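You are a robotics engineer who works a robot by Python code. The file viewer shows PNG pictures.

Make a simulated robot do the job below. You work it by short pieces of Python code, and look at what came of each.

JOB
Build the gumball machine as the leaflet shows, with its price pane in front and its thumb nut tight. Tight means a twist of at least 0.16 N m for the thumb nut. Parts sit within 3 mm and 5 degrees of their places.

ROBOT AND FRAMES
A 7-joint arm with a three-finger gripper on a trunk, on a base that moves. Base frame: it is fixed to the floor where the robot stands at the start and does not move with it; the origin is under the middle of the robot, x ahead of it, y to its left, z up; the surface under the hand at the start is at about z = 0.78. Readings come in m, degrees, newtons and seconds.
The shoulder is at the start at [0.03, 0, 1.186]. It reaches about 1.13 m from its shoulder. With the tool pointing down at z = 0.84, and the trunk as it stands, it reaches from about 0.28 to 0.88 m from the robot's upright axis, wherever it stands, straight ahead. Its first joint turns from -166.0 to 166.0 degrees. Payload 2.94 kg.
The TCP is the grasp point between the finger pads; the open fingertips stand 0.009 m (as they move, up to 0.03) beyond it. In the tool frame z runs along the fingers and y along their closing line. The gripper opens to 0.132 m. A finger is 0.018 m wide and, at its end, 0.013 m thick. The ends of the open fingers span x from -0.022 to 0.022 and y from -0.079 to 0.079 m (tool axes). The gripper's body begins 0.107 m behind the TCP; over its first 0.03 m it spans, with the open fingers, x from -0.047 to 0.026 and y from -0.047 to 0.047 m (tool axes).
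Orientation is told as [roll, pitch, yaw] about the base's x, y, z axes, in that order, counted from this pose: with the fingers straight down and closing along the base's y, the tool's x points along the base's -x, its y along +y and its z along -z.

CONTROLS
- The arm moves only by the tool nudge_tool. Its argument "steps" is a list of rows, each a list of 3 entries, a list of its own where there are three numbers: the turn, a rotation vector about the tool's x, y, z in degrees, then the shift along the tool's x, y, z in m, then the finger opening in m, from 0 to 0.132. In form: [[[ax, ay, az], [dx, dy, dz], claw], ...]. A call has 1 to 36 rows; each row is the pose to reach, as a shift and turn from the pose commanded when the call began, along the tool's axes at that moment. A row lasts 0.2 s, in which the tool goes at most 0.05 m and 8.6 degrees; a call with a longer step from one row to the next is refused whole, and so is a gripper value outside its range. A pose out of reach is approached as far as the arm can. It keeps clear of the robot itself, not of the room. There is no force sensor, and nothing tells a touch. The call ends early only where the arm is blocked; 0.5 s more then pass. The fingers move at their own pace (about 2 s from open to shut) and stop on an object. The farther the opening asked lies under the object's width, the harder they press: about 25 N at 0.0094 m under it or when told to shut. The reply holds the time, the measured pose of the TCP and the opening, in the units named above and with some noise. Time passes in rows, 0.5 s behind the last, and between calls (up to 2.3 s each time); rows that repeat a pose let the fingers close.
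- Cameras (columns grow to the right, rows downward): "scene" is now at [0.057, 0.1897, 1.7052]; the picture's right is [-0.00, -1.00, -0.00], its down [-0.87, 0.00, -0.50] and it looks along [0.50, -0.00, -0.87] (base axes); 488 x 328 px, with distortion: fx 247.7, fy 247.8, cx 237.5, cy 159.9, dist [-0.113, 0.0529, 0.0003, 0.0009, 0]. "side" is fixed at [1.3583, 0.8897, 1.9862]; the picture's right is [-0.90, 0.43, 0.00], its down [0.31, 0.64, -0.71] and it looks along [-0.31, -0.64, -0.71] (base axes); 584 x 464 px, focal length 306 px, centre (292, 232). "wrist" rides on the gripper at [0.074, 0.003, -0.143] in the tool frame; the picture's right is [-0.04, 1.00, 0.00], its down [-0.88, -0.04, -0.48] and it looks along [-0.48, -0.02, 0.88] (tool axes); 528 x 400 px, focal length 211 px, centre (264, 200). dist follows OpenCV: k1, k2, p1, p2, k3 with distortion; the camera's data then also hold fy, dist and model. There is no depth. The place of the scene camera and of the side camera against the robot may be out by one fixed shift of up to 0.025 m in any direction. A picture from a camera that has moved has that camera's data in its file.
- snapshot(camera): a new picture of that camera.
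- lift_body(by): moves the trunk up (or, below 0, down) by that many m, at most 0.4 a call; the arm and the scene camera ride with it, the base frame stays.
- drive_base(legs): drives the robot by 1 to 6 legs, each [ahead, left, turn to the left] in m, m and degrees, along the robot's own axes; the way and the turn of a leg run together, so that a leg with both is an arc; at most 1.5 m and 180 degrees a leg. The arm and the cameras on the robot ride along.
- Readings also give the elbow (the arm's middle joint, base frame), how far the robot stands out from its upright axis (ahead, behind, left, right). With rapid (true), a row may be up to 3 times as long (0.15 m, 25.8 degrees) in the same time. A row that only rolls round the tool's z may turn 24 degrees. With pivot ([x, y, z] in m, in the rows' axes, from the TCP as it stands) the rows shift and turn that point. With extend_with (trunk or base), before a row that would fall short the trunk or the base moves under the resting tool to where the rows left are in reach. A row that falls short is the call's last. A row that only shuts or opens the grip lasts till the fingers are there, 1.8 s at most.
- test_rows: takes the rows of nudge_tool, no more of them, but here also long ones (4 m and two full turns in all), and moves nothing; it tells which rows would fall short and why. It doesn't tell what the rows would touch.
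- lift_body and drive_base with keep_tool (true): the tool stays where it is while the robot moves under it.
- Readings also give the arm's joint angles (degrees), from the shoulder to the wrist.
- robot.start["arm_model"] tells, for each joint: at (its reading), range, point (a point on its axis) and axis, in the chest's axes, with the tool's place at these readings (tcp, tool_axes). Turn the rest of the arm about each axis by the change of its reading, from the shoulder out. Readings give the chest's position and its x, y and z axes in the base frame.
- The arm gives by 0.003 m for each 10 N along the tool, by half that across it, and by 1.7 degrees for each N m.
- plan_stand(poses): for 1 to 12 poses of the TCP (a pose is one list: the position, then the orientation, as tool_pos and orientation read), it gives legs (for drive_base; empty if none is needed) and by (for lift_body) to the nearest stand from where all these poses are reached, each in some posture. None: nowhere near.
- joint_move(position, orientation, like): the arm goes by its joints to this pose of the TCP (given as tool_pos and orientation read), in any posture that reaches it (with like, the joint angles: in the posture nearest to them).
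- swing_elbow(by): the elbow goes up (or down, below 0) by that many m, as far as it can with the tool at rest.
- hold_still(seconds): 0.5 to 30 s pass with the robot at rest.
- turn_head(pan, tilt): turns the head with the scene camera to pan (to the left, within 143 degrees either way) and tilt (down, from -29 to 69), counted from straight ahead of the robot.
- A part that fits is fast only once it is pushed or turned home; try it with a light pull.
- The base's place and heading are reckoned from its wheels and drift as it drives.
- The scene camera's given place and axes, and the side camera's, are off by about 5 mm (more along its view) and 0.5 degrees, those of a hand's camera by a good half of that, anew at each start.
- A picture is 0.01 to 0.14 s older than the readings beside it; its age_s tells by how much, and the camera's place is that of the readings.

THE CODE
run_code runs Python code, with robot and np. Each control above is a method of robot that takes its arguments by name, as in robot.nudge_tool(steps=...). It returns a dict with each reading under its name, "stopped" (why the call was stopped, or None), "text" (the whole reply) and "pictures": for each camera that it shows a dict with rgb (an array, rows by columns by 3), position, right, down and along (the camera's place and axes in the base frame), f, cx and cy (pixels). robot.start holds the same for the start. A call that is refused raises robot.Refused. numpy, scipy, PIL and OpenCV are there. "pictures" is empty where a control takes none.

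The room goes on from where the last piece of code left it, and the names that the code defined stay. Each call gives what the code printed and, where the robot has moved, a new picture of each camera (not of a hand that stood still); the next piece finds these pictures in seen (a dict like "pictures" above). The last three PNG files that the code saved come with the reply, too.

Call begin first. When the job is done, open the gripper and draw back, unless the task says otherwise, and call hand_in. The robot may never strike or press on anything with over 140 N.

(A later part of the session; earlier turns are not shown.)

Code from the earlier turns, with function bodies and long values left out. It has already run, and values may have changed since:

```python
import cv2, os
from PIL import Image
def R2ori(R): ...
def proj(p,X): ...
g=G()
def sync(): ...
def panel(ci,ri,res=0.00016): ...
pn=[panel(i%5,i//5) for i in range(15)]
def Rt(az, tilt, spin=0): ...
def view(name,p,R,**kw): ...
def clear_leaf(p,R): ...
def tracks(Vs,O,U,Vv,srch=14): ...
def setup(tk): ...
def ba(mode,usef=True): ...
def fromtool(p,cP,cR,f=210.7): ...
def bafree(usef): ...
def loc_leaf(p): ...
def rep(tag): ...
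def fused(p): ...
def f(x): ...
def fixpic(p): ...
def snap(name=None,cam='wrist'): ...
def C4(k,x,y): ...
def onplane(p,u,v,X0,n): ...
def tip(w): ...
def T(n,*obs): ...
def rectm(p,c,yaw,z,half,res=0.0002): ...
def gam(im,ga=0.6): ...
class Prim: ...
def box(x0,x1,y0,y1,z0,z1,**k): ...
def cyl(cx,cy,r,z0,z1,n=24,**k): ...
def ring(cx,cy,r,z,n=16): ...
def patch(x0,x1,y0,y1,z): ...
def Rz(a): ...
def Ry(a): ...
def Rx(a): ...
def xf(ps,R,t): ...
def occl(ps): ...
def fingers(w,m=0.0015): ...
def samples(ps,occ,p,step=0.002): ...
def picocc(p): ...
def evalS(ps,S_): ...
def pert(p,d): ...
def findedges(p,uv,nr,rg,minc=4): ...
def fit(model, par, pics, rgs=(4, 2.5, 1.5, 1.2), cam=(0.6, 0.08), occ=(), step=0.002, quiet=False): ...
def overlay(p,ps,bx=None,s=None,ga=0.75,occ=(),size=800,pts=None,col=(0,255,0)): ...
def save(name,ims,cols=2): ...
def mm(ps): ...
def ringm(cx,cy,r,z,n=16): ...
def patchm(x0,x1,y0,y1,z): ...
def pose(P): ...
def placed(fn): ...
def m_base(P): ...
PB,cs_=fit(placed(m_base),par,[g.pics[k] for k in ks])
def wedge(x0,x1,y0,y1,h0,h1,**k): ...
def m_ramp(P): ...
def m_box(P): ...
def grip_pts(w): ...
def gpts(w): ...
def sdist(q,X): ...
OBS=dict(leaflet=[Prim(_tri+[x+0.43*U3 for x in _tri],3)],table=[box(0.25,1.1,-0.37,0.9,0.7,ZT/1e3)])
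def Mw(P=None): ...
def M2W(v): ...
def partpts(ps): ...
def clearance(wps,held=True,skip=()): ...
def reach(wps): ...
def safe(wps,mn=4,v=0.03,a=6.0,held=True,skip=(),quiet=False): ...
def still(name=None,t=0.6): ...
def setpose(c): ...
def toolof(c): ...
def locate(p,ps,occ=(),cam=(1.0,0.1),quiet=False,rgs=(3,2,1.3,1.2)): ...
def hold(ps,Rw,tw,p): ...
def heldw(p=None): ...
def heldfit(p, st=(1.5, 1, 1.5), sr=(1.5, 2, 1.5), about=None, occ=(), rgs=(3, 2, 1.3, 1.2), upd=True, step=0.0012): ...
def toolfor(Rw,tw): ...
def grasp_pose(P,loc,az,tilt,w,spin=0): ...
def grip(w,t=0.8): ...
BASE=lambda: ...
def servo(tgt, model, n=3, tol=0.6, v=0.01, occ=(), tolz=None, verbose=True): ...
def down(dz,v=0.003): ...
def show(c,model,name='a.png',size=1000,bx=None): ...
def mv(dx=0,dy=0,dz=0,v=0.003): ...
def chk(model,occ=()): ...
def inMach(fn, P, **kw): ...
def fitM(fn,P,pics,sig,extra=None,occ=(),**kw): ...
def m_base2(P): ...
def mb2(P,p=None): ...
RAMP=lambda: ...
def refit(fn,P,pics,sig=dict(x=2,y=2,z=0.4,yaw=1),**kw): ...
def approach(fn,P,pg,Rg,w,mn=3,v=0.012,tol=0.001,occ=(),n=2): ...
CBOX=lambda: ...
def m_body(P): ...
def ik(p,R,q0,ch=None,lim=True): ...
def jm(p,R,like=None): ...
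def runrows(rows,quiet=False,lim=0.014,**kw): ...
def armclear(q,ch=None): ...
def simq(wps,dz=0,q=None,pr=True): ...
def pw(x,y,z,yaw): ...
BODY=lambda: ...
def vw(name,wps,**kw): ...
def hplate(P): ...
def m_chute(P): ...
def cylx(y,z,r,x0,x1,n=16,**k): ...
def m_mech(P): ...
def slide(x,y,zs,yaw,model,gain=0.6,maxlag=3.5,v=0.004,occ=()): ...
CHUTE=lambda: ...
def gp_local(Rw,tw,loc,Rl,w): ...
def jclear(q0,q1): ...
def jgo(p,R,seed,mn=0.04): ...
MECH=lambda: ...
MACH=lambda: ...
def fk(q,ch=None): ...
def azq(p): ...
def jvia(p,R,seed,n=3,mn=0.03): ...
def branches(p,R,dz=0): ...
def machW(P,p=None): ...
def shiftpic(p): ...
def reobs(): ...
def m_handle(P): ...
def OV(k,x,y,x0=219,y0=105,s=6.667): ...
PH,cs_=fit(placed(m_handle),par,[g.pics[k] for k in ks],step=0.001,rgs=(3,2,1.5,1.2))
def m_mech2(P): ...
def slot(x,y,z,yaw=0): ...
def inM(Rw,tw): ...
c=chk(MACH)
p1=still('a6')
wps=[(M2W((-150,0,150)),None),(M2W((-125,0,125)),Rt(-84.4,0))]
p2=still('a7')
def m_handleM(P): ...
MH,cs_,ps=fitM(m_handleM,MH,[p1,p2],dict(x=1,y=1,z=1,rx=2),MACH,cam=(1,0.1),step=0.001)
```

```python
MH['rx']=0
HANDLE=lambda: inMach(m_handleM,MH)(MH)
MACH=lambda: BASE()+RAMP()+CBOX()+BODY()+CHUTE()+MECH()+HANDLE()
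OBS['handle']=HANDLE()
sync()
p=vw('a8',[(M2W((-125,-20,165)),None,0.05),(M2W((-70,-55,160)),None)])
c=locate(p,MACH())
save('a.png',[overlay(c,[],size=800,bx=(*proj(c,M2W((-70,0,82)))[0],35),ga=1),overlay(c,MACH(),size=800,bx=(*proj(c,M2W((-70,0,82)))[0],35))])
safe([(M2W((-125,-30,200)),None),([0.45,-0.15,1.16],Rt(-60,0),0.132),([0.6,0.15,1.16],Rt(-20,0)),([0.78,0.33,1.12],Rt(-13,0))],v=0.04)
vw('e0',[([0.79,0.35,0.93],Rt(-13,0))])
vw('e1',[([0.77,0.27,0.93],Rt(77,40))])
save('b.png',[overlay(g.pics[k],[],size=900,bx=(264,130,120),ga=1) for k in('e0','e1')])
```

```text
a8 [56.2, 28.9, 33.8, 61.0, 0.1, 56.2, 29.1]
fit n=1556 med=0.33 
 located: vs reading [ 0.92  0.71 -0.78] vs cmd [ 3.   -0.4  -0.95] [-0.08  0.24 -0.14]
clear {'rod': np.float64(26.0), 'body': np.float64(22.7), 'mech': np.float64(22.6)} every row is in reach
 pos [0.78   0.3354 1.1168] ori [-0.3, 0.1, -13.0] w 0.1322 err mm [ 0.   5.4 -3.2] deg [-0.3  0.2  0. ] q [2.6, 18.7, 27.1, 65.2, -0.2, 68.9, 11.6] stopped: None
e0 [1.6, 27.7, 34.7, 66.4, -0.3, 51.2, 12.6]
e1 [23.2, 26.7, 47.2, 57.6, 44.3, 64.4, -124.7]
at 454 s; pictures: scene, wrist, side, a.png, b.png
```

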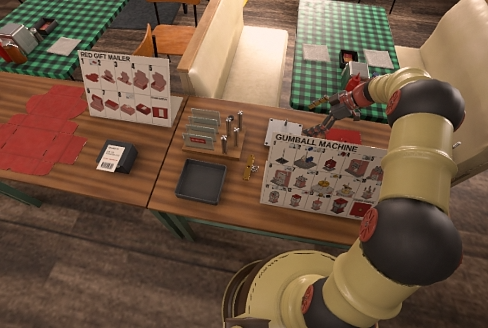

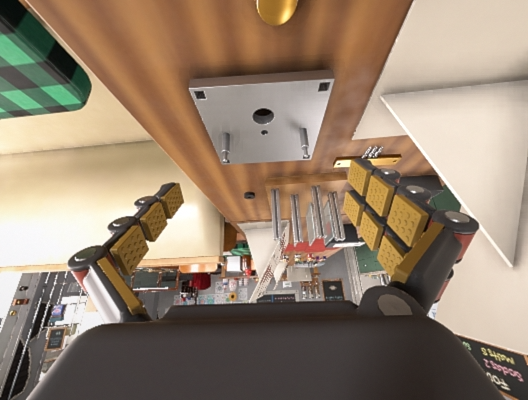

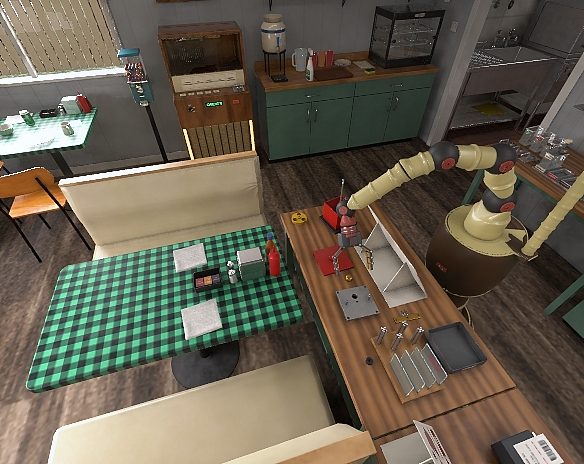

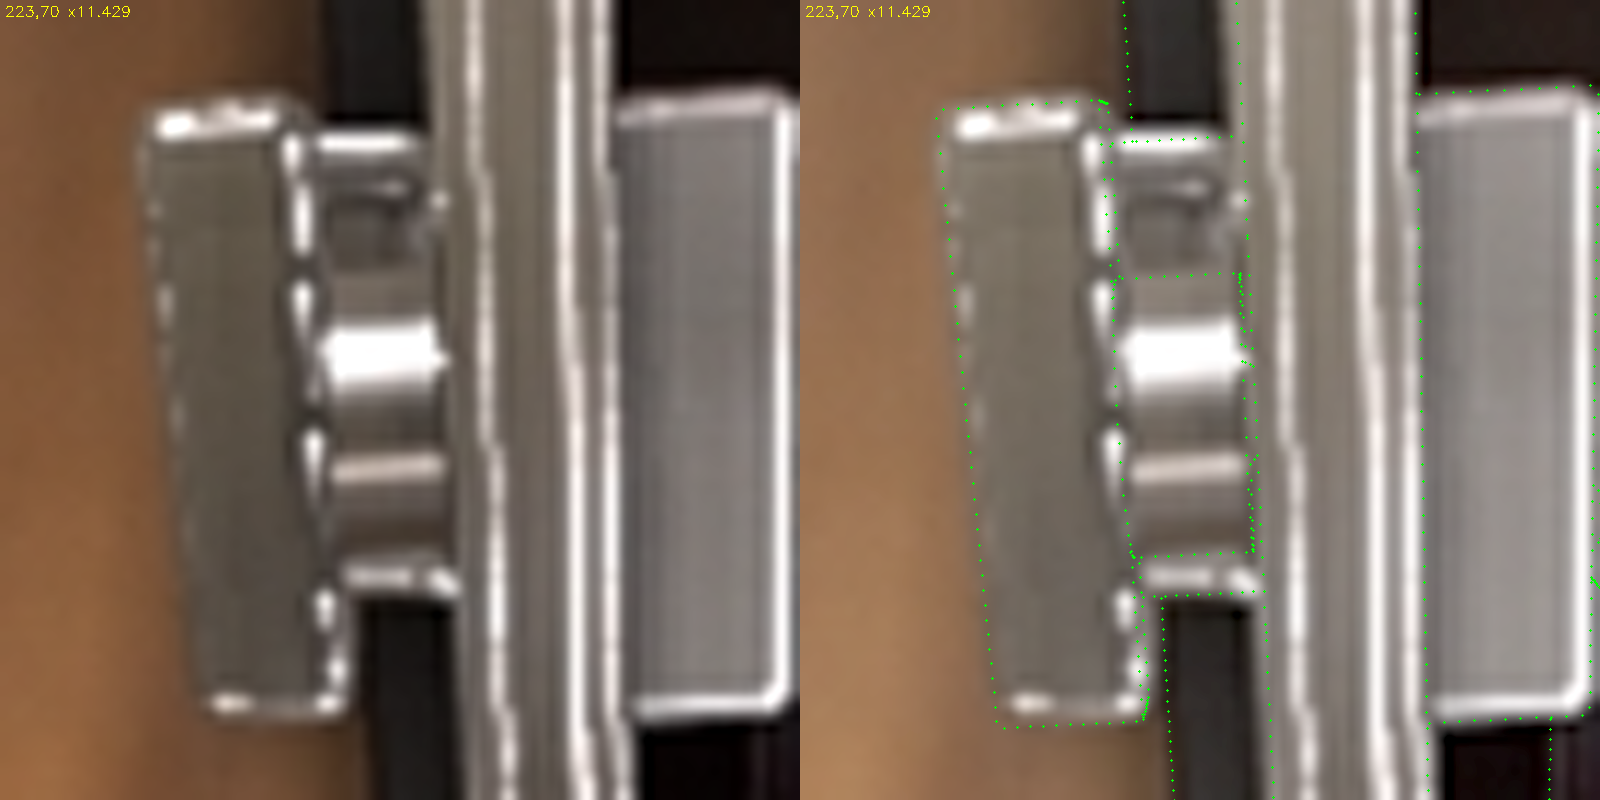

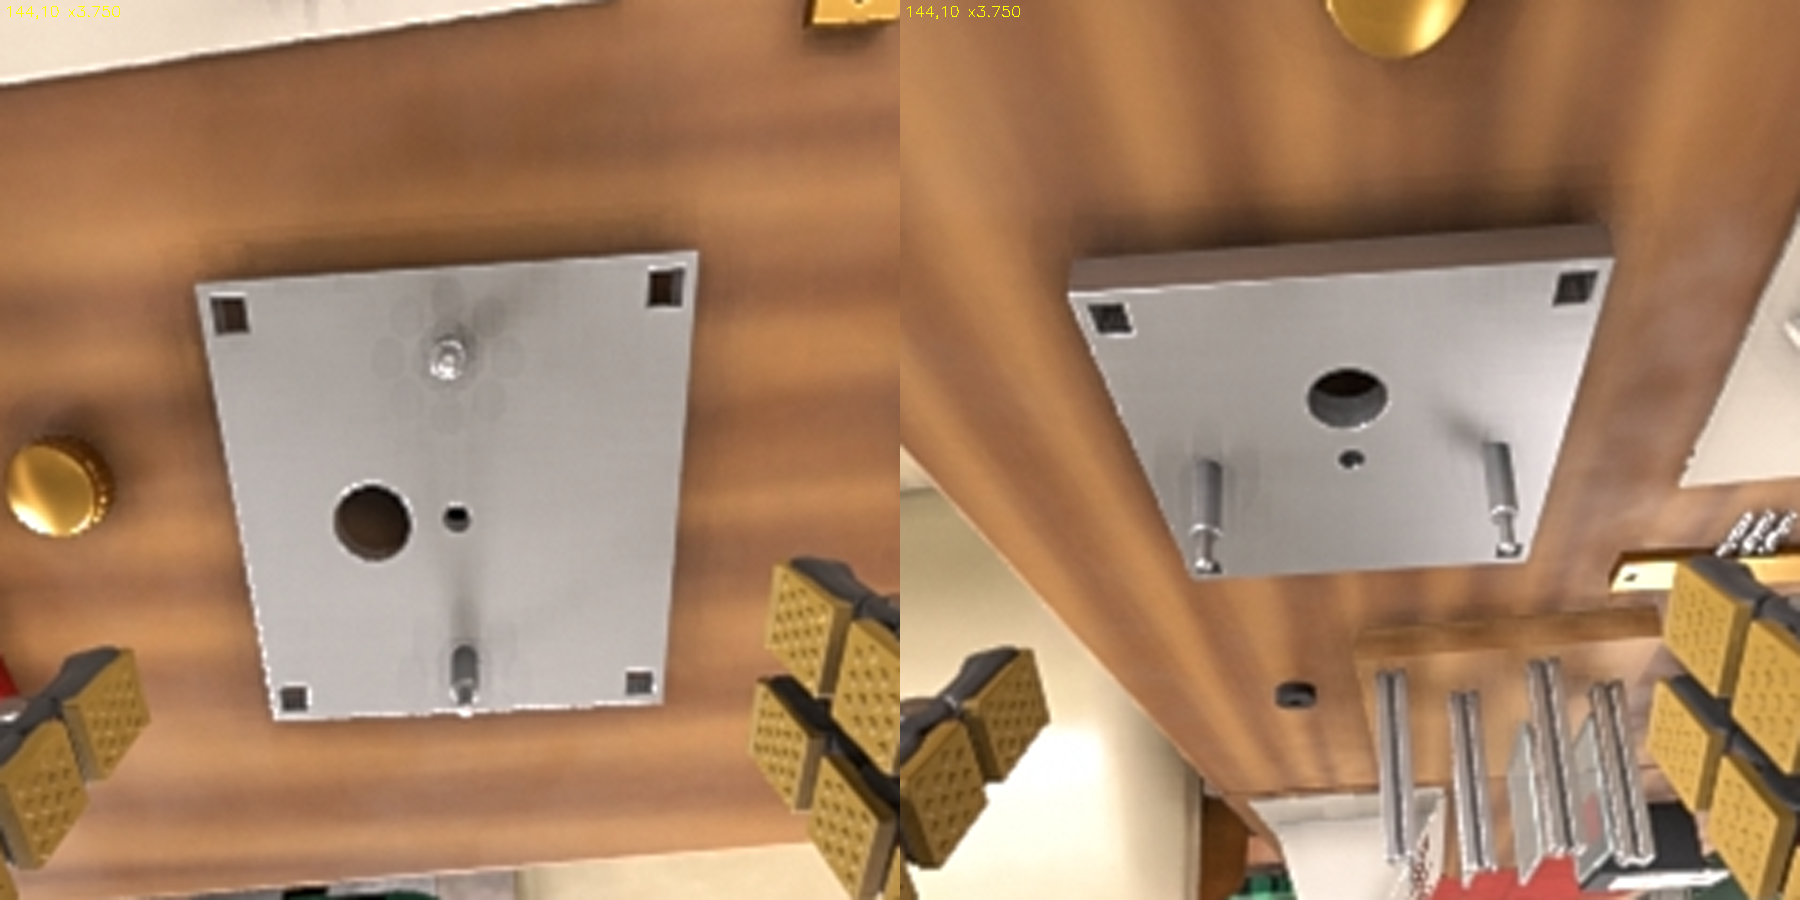

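```python
s=open('/workdir/runs/start0/kit.py').read();print(len(s));print(s[:s.index('class Prim')][:7500])
save('a.png',[cv2.resize(g.pics[k]['rgb'],None,fx=2,fy=2,interpolation=cv2.INTER_CUBIC) for k in('e0','e1')],1)
```

```text
8471

from scipy.ndimage import map_coordinates

at 454 s; pictures: a.png
```

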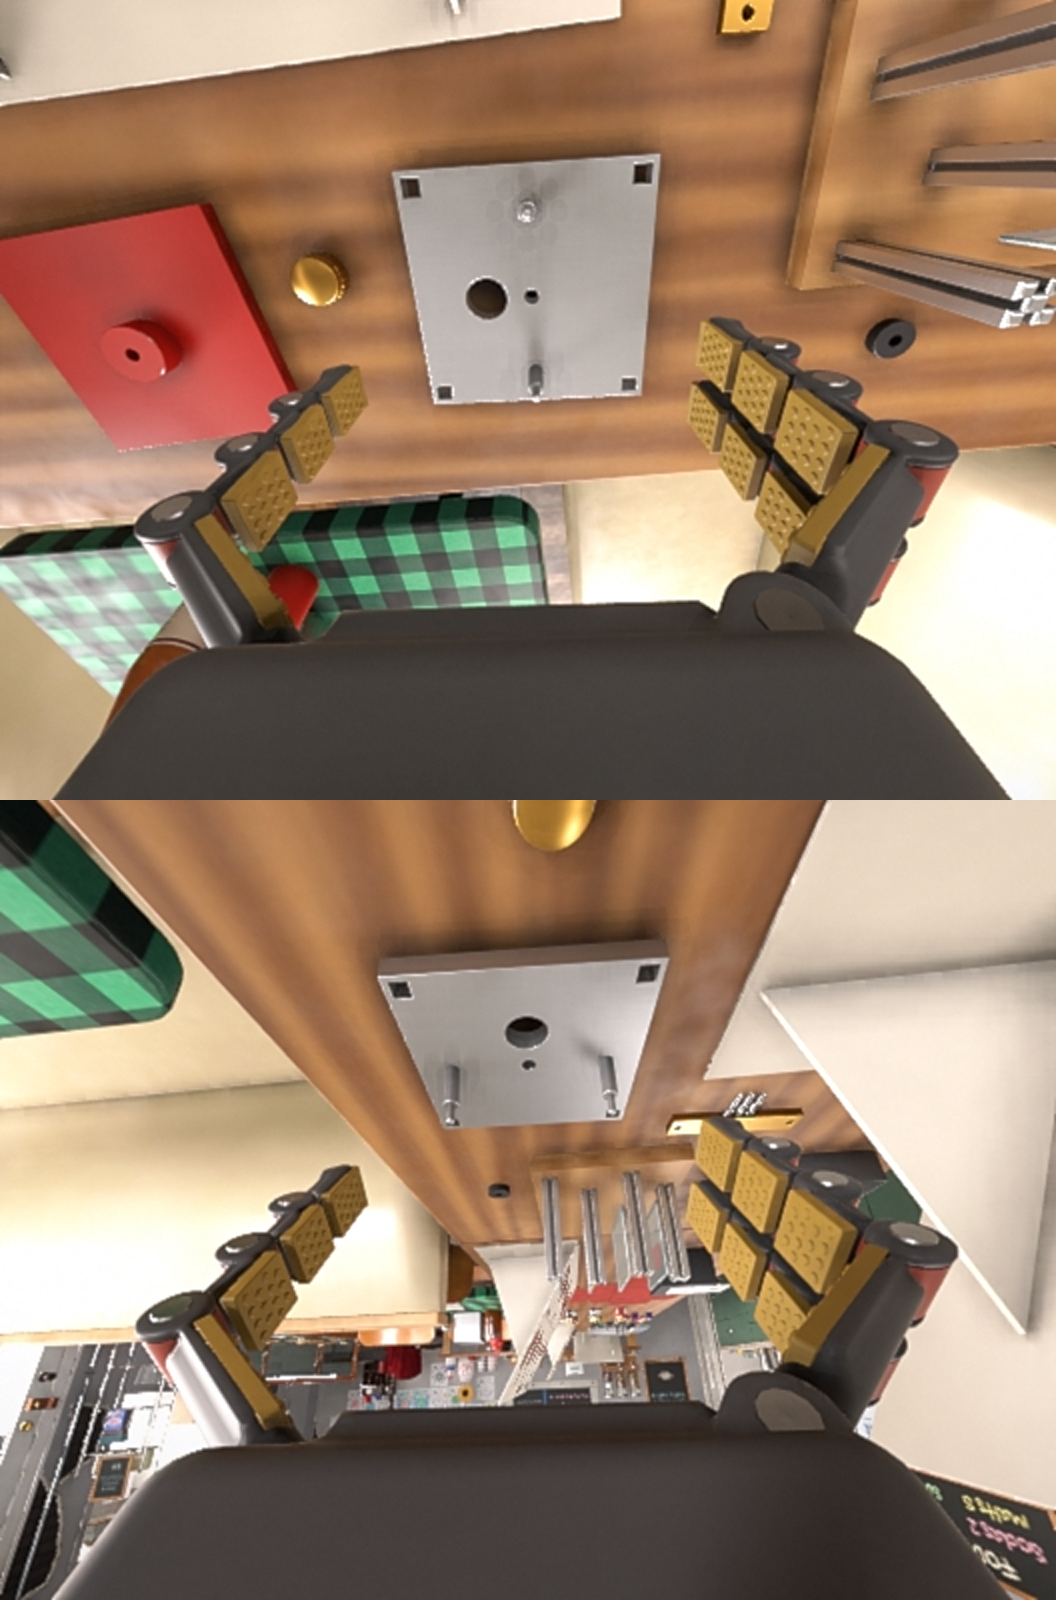

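```python
def m_deck(P):
    a=P['a'];b=P['b'];t=P['t'];c=P['c'];h=P['sq']
    ps=[box(-a,a,-b,b,-t,0),ringm(P['bx'],0,P['br'],0,20),ringm(0,0,P['cr'],0,12)]
    for sx in(-1,1):
        for sy in(-1,1): ps.append(patchm(sx*c-h,sx*c+h,sy*c-h,sy*c+h,0))
    for sy in(-1,1):
        ps.append(cyl(0,sy*P['py'],P['pr'],0,P['ph'],16,skip='b'));ps.append(cyl(0,sy*P['py'],P['tr'],P['ph'],P['th'],12,skip='b'))
    return ps
par=dict(x=(785.5,4),y=(350,4),z=(803,3),yaw=(77,2),a=(74.5,1),b=(74.5,1),t=(12,2),c=(65.5,1),sq=(5,1),bx=(-29,2),br=(12,1),cr=(4.5,1),py=(52,1),pr=(4.5,1),ph=(28,3),tr=(3,1),th=(40,3))
pics=[g.pics[k] for k in('e0','e1','f3','f4','f5')]
PD,cs=fit(placed(m_deck),par,pics,rgs=(6,4,2.5,1.5,1.2),cam=(1.0,0.1))
PD,cs=fit(placed(m_deck),{k:(PD[k],par[k][1]) for k in par},cs,rgs=(2.5,1.5,1.2),cam=(1.0,0.1))
save('a.png',[overlay(c,placed(m_deck)(PD),size=700) for c in cs[:4]])
```

```text
fit n=2402 med=0.12 x=785.53(0.58) y=349.84(0.51) z=803.37(0.94) yaw=77.63(0.06) a=74.86(0.24) b=74.99(0.24) t=12.95(0.19) c=65.50(1.00) sq=5.00(1.00) bx=-29.00(2.00) br=12.00(1.00) cr=4.50(1.00) py=51.86(0.18) pr=4.99(0.06) ph=27.86(0.30) tr=2.35(0.08) th=41.18(0.29)
fit n=2403 med=0.12 x=785.54(0.58) y=349.87(0.51) z=803.21(0.94) yaw=77.63(0.06) a=74.89(0.24) b=75.03(0.24) t=12.97(0.19) c=65.50(1.00) sq=5.00(1.00) bx=-29.00(2.00) br=12.00(1.00) cr=4.50(1.00) py=51.88(0.18) pr=5.00(0.06) ph=27.90(0.30) tr=2.34(0.08) th=41.24(0.29)
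at 454 s; pictures: a.png
```

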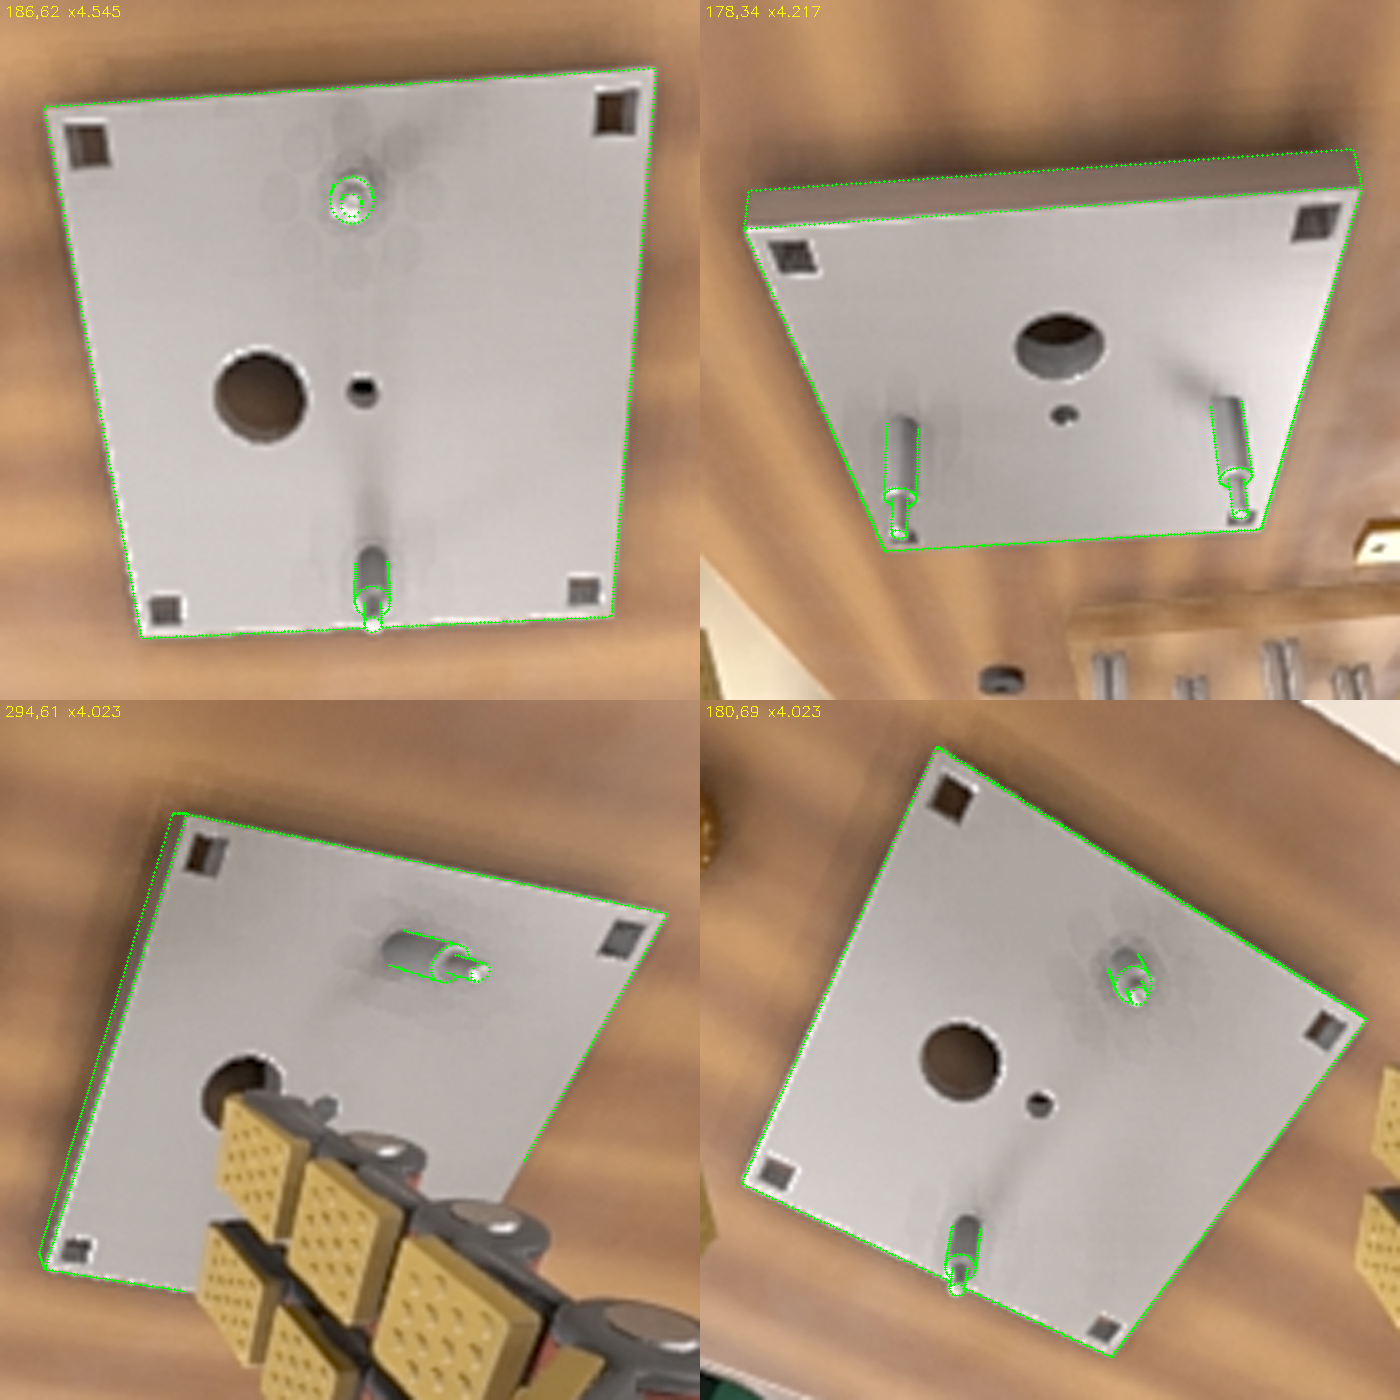

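```python
def m_deck(P):
    a=P['a'];b=P['b'];t=P['t'];c=P['c'];h=P['sq'];e=0.12
    ps=[box(-a,a,-b,b,-t,0),ringm(P['bx'],0,P['br'],e,20),ringm(0,0,P['cr'],e,12)]
    for sx in(-1,1):
        for sy in(-1,1): ps.append(patchm(sx*c-h,sx*c+h,sy*c-h,sy*c+h,e))
    for sy in(-1,1):
        ps.append(cyl(0,sy*P['py'],P['pr'],0,P['ph'],16,skip='b'));ps.append(cyl(0,sy*P['py'],P['tr'],P['ph'],P['th'],12,skip='b'))
    return ps
PD,cs=fit(placed(m_deck),{k:(PD[k],par[k][1]) for k in par},cs,rgs=(2.5,1.5,1.2),cam=(1.0,0.1))
save('a.png',[overlay(c,placed(m_deck)(PD),size=700) for c in cs[:4]])
print(len(pn),[np.array(p).shape for p in pn])
Image.fromarray(np.hstack([cv2.resize(np.array(pn[i]),(700,int(700*np.array(pn[i]).shape[0]/np.array(pn[i]).shape[1]))) for i in (6,7)])).save('b.png')
```

```text
fit n=3008 med=0.12 x=785.52(0.57) y=349.87(0.51) z=803.16(0.92) yaw=77.63(0.05) a=74.89(0.23) b=75.03(0.24) t=12.91(0.18) c=65.78(0.21) sq=5.02(0.06) bx=-28.88(0.15) br=13.05(0.09) cr=4.48(0.17) py=51.87(0.18) pr=5.00(0.06) ph=27.94(0.29) tr=2.34(0.08) th=41.29(0.28)
15 [(600, 562, 3), (600, 562, 3), (600, 562, 3), (600, 562, 3), (600, 562, 3), (600, 562, 3), (600, 562, 3), (600, 562, 3), (600, 562, 3), (600, 562, 3), (600, 562, 3), (600, 562, 3), (600, 562, 3), (600, 562, 3), (600, 562, 3)]
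at 454 s; pictures: a.png, b.png
```

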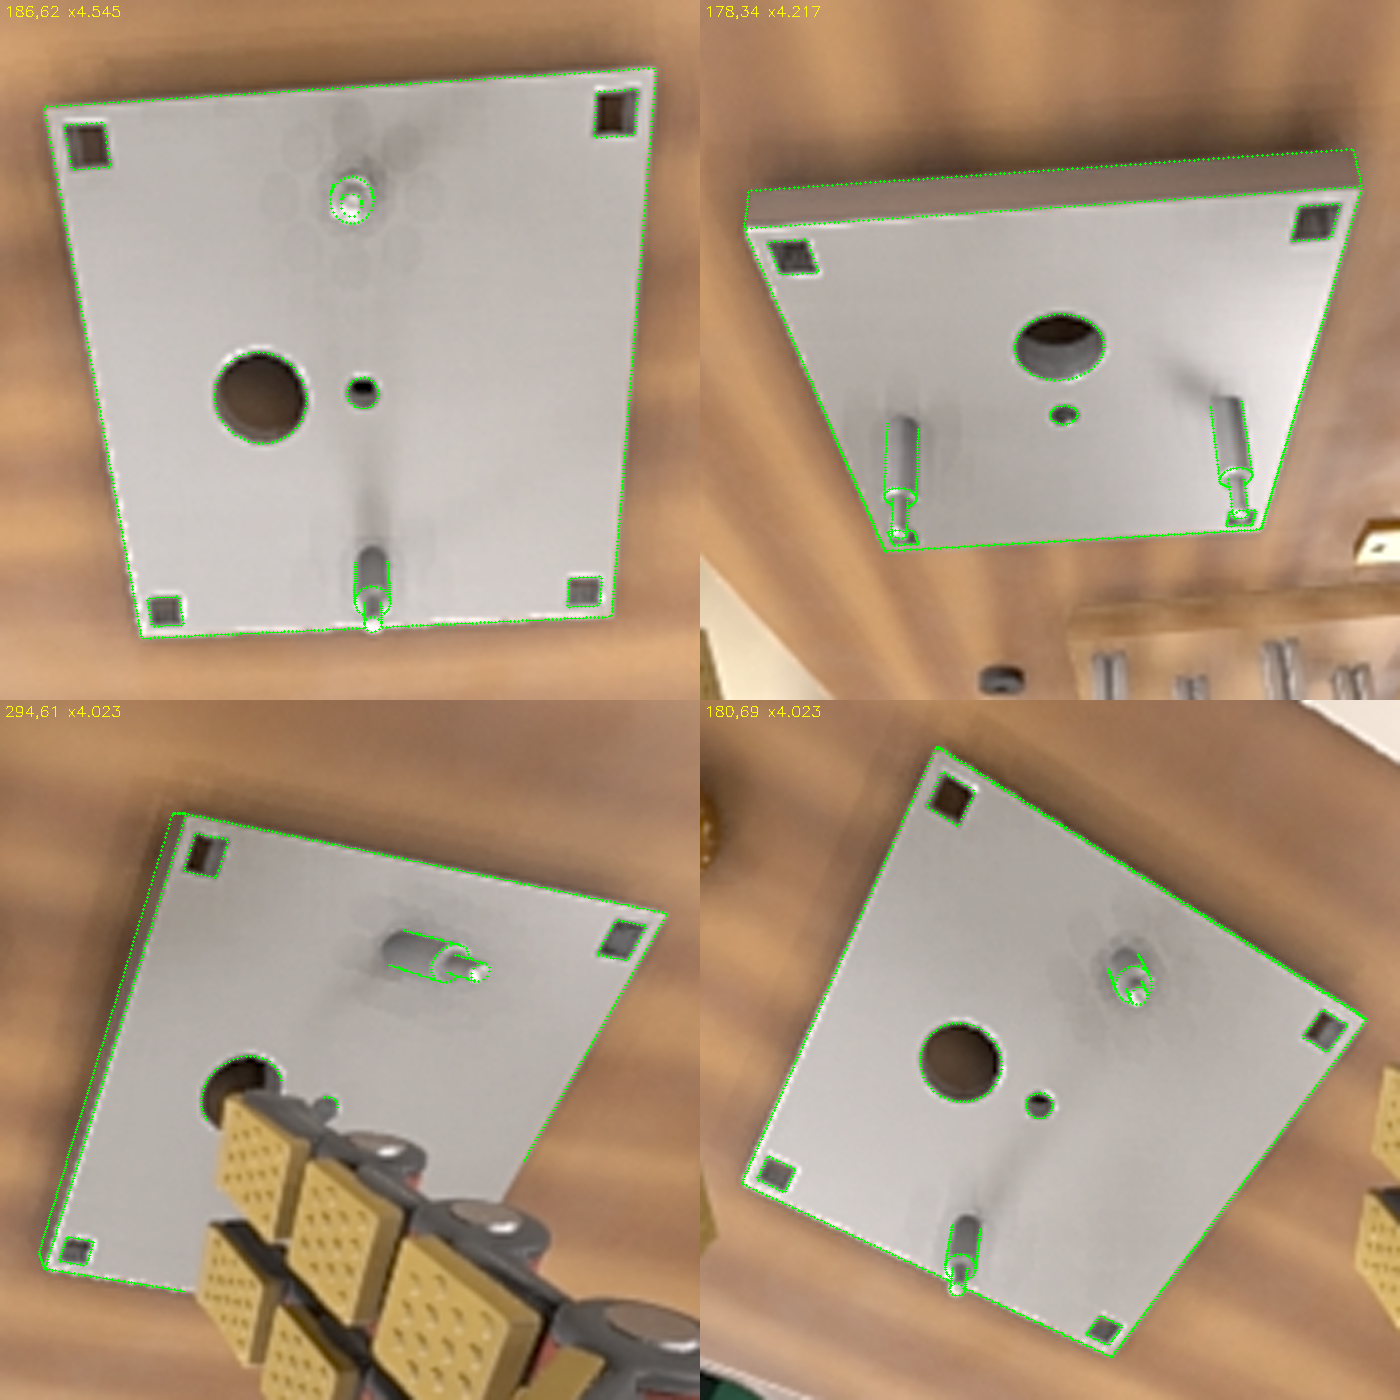

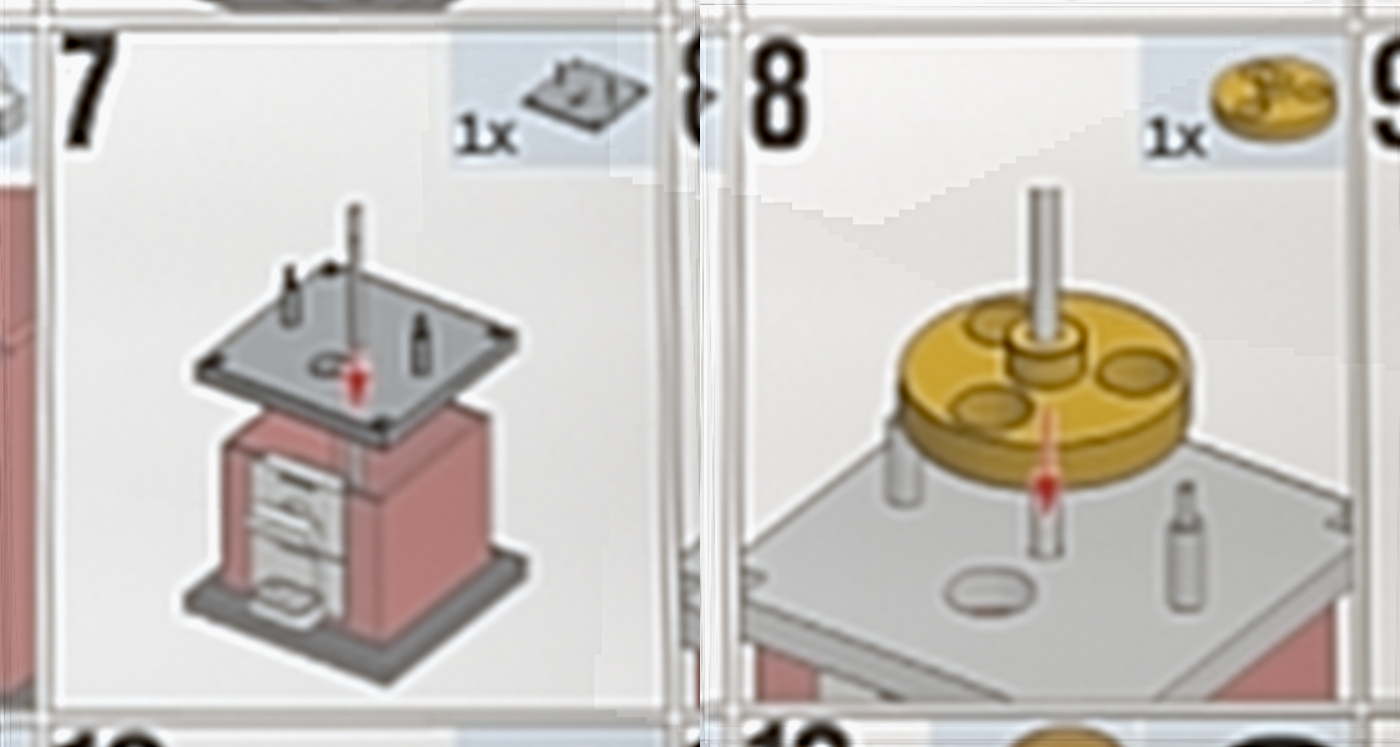

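```python
print([ (w,round(tip(w/1000)*1000,1)) for w in (132,120,114,104,90,75,60,40,20,10)])
pg,Rg=grasp_pose(PD,(10.2,0,14.7),PD['yaw'],32,0.114,180)
print(pg,R2ori(Rg),Rg[:,2],Rg[:,0]); print(Rt(PD['yaw'],32,180)[:,2])
p1=np.array([0.77,0.27,0.99])
wps=[(p1,Rt(77,36,0)),(p1,Rt(77,34,60)),(p1,Rt(77,33,120)),(p1,Rt(77,32,180))]
simq(wps)
print(OBS.keys())
```

```text
[(132, np.float64(9.1)), (120, np.float64(15.1)), (114, np.float64(17.5)), (104, np.float64(20.9)), (90, np.float64(24.6)), (75, np.float64(27.4)), (60, np.float64(29.2)), (40, np.float64(30.0)), (20, np.float64(29.2)), (10, np.float64(28.1))]
[0.7961 0.356  0.8327] [ -0.      32.     -24.7385] [-0.4813  0.2218 -0.848 ] [-0.7702  0.3549  0.5299]
[ 0.1135  0.5176 -0.848 ]
[  22.   24.   42.   62.   40.   65. -119.] [343.  85.  -0.]
[  21.   14.   68.   37.   36.   71. -172.] [344.  81.  -0.]
[   9.    5.   95.    2.    9.   73. -172.] [ 357.    70.  -103.6]
[  21.   24.   39.   64. -144.  -63. -116.] [357.  86.  -0.]
dict_keys(['leaflet', 'table', 'rod', 'base', 'body', 'chute', 'mech', 'tray', 'handle'])
at 454 s; pictures: none, as the robot has not moved
```

```python
pg,Rg=grasp_pose(PD,(10.2,0,14.7),0,32,0.114,180);print(pg)
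p1=np.array([0.77,0.29,0.99])
pm,Rm=grasp_pose(dict(x=PB['x'],y=PB['y'],z=PB['z']+125,yaw=PB['yaw']),(10.2,0,14.7),0,32,0.114,180)
wps=[(p1,Rt(77,36,0)),(p1,Rt(77,34,-60)),(p1,Rt(77,33,-120)),(p1,Rt(77,32,180)),(pg+[0,0,.05],Rg),(pg,Rg),(pg+[0,0,.33],Rg),(np.array([0.68,0.1,1.16]),Rt(40,32,180)),(pm+[0,0,.22],Rm),(pm+[0,0,.1],Rm),(pm,Rm)]
simq(wps)
```

```text
[0.7857 0.3508 0.8327]
[  20.   24.   39.   65.   41.   63. -119.] [332.  77.  -0.]
[ 20.  26.  34.  70.  39.  61. -58.] [360.  87.  -0.]
[19. 26. 33. 70. 38. 61.  3.] [368.  89.  -0.]
[19. 25. 33. 70. 37. 60. 64.] [373.  91.  -0.]
[13. 33. 36. 68. 43. 51. 60.] [384.  70.  -0.]
[13. 38. 37. 66. 45. 49. 57.] [402.  58.  -0.]
[13. 17. 31. 63. 34. 73. 79.] [409.  71.  -0.]
[38.  3. 36. 77. 36. 61. 86.] [354. 124.  -0.]
[60.  9. 34. 70. 34. 57. 99.] [336. 173.  -0.]
[60. 13. 38. 74. 41. 47. 89.] [246. 199.  -0.]
[60. 21. 40. 75. 48. 40. 79.] [174. 178.  -0.]
at 454 s; pictures: none, as the robot has not moved
```

```python
OBS['deck']=placed(m_deck)(PD)
p=vw('e2',wps[:5])
PD2,cs=refit(m_deck,PD,[p],cam=None);c=cs[0]
save('a.png',[overlay(p,placed(m_deck)(PD2),size=900)])
```

```text
clear {'deck': np.float64(18.5)} would fall short: row 4, 5 (row 4: joint 4, 7 at its end (1 is at the shoulder); short by 0.001 m and 112.0 degrees; another posture of the arm reaches the last pose; with extend_with the robot looks for a place from which the rows are in reach)
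{'deck': np.float64(18.5)}
Traceback (most recent call last):
  File "code92", line 2, in <module>
    p=vw('e2',wps[:5])
  File "code52", line 7, in vw
    safe(wps,quiet=True,**kw);p=still(name);print(name,p['q']);return p
    ~~~~^^^^^^^^^^^^^^^^^^^^^
  File "code26", line 50, in safe
    if (c and min(c.values())<mn) or 'every row' not in t: print(c);raise RuntimeError('not safe')
                                                                    ^^^^^^^^^^^^^^^^^^^^^^^^^^^^^^
RuntimeError: not safe
at 454 s; pictures: scene, wrist, side
```

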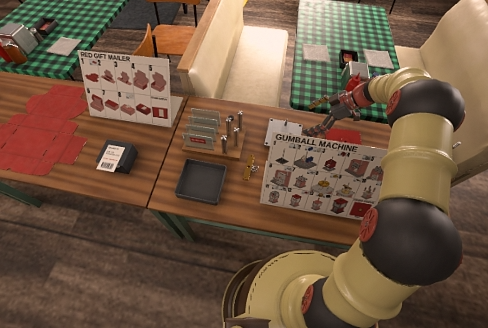

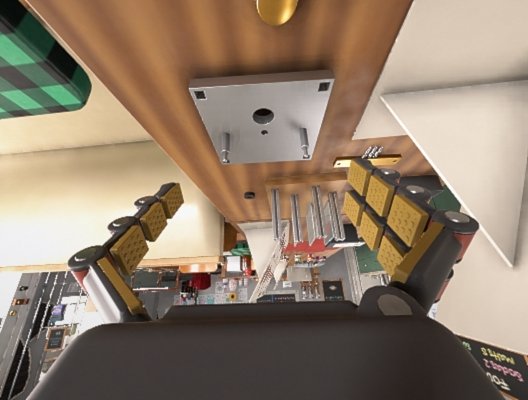

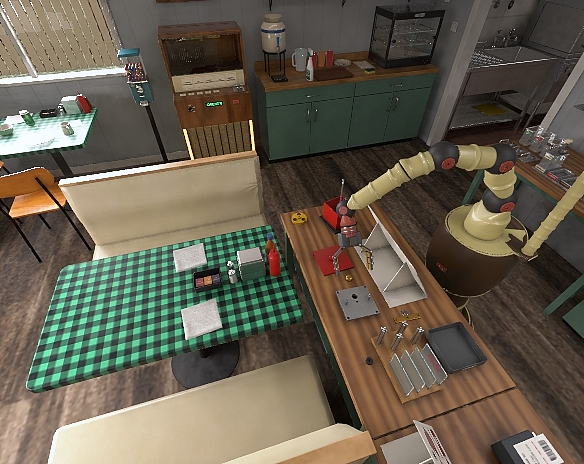

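```python
safe(wps[:2]+[(p1,Rt(77,33,-90))])
p=vw('e2',wps[2:5])
PD2,cs=refit(m_deck,PD,[p],cam=None);c=cs[0]
save('a.png',[overlay(p,placed(m_deck)(PD2),size=900)])
```

```text
clear {} every row is in reach
 pos [0.7685 0.2923 0.9876] ori [32.5, 0.3, -12.8] w 0.1322 err mm [-1.5  2.3 -2.4] deg [-0.4  0.4  0.2] q [19.1, 23.2, 36.7, 68.5, 37.8, 61.0, -26.8] stopped: None
e2 [13.4, 34.1, 32.9, 71.6, 43.2, 50.4, 58.6]
fit n=561 med=0.16 x=785.35(0.07) y=350.62(0.06) z=802.73(0.15) yaw=77.71(0.05)
at 464 s; pictures: scene, wrist, side, a.png
```

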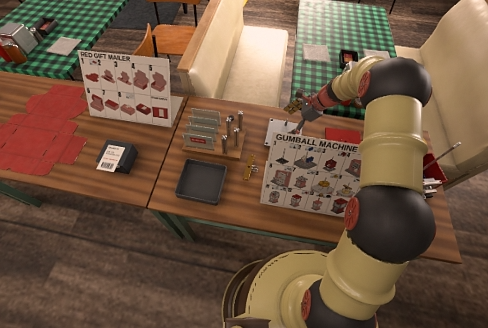

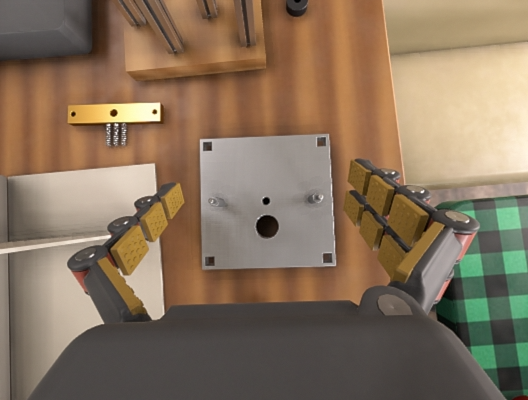

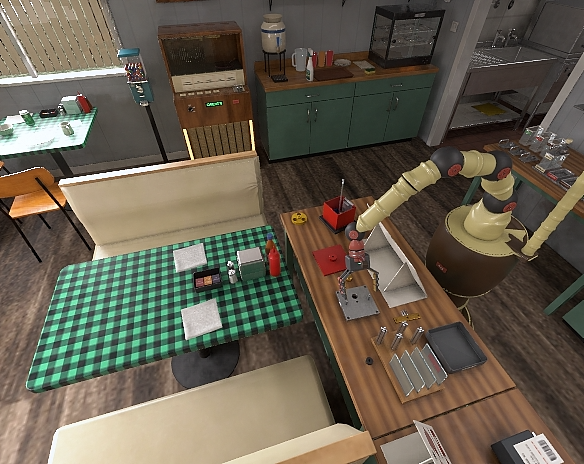

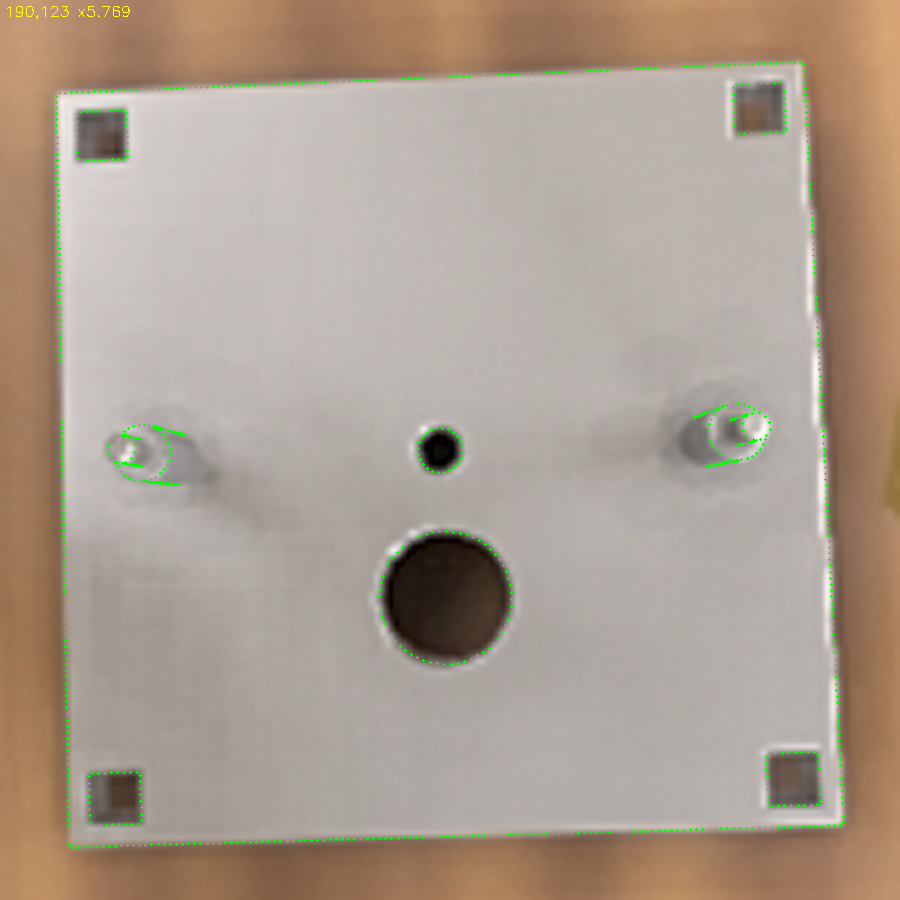

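```python
PD.update({k:PD2[k] for k in('x','y','yaw')});PD['z']=803.0;OBS['deck']=placed(m_deck)(PD)
pg,Rg=grasp_pose(PD,(10.2,0,15.2),0,32,0.114,180)
c=approach(m_deck,PD,pg,Rg,0.132,tol=0.0008)
save('a.png',[overlay(c,placed(m_deck)(PD)+[Prim(q.V,q.n) for q in xf(fingers(0.132,0),c['tR'],c['tp'])],size=1000,bx=(264,200,130))])
```

```text
grasp err [-1.4  1.1 -1.8] reading [-2.4  1.1 -2.4]
 grasp err [-0.  -0.1  0.9] reading [-0.5 -0.3  0.2]
 grasp err [ 0.  -0.3  0.1] reading [-0.7 -0.8 -1.5]
at 469 s; pictures: scene, wrist, side, a.png
```

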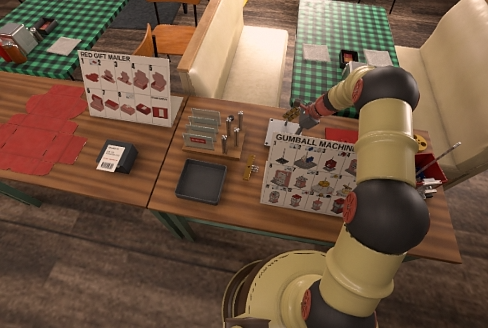

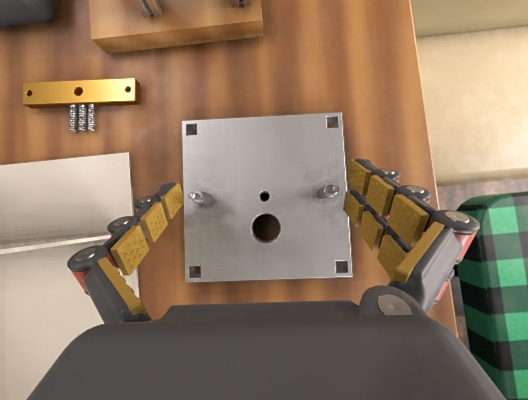

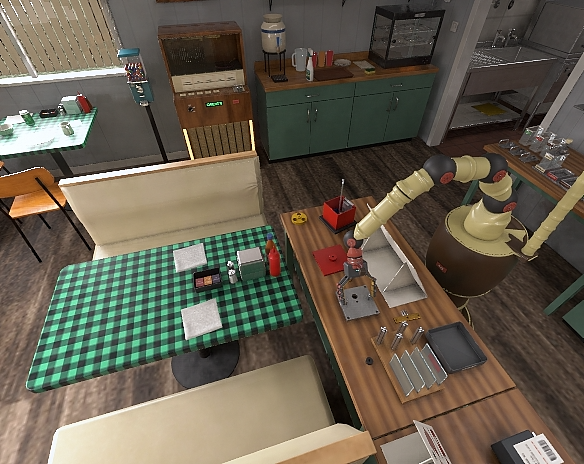

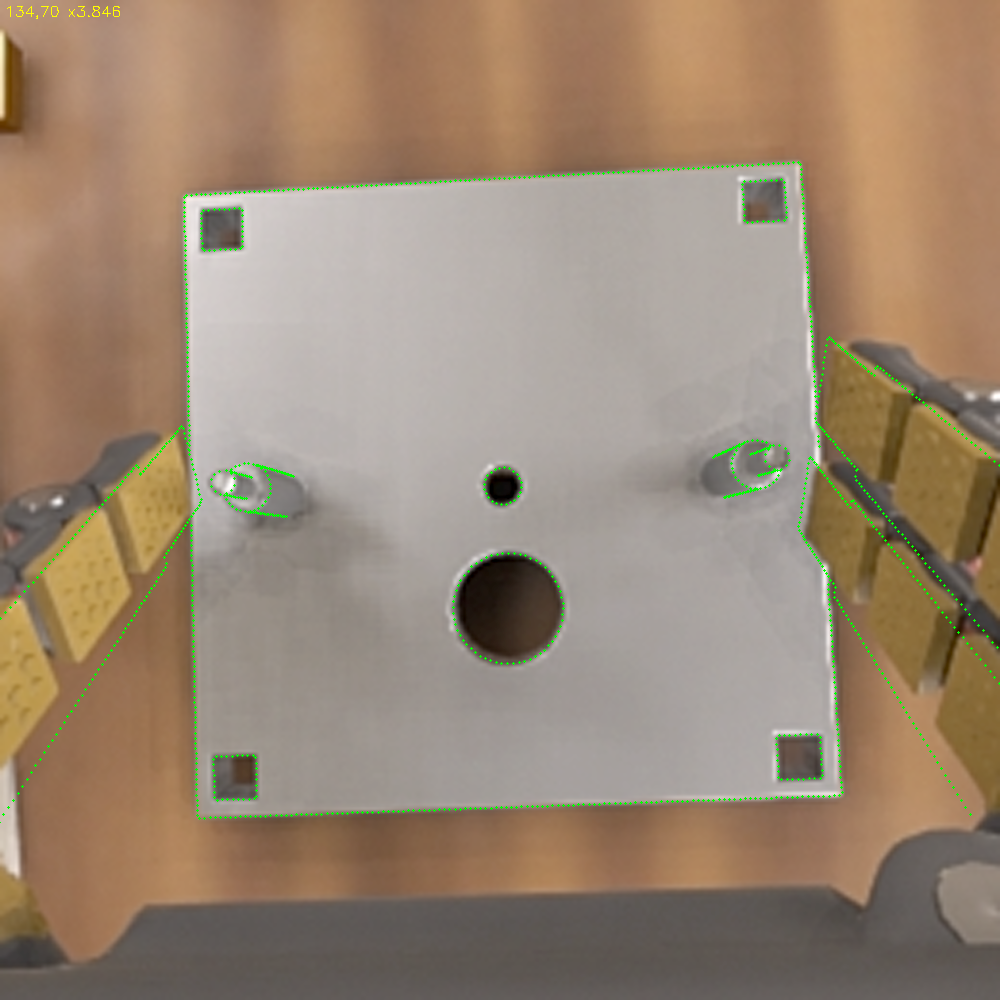

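```python
grip(0.118);p=snap();i1=overlay(p,placed(m_deck)(PD),size=700,bx=(264,200,110))
grip(0.103,1.0);p=snap();c=locate(p,placed(m_deck)(PD));i2=overlay(c,placed(m_deck)(PD),size=700,bx=(264,200,110))
save('a.png',[i1,i2])
```

```text
width 0.1181
width 0.1135
fit n=494 med=0.15 
 located: vs reading [0.44 0.62 1.38] vs cmd [-0.07 -0.32  0.07] [-0.14 -0.19  0.33]
at 473 s; pictures: scene, wrist, side, a.png
```

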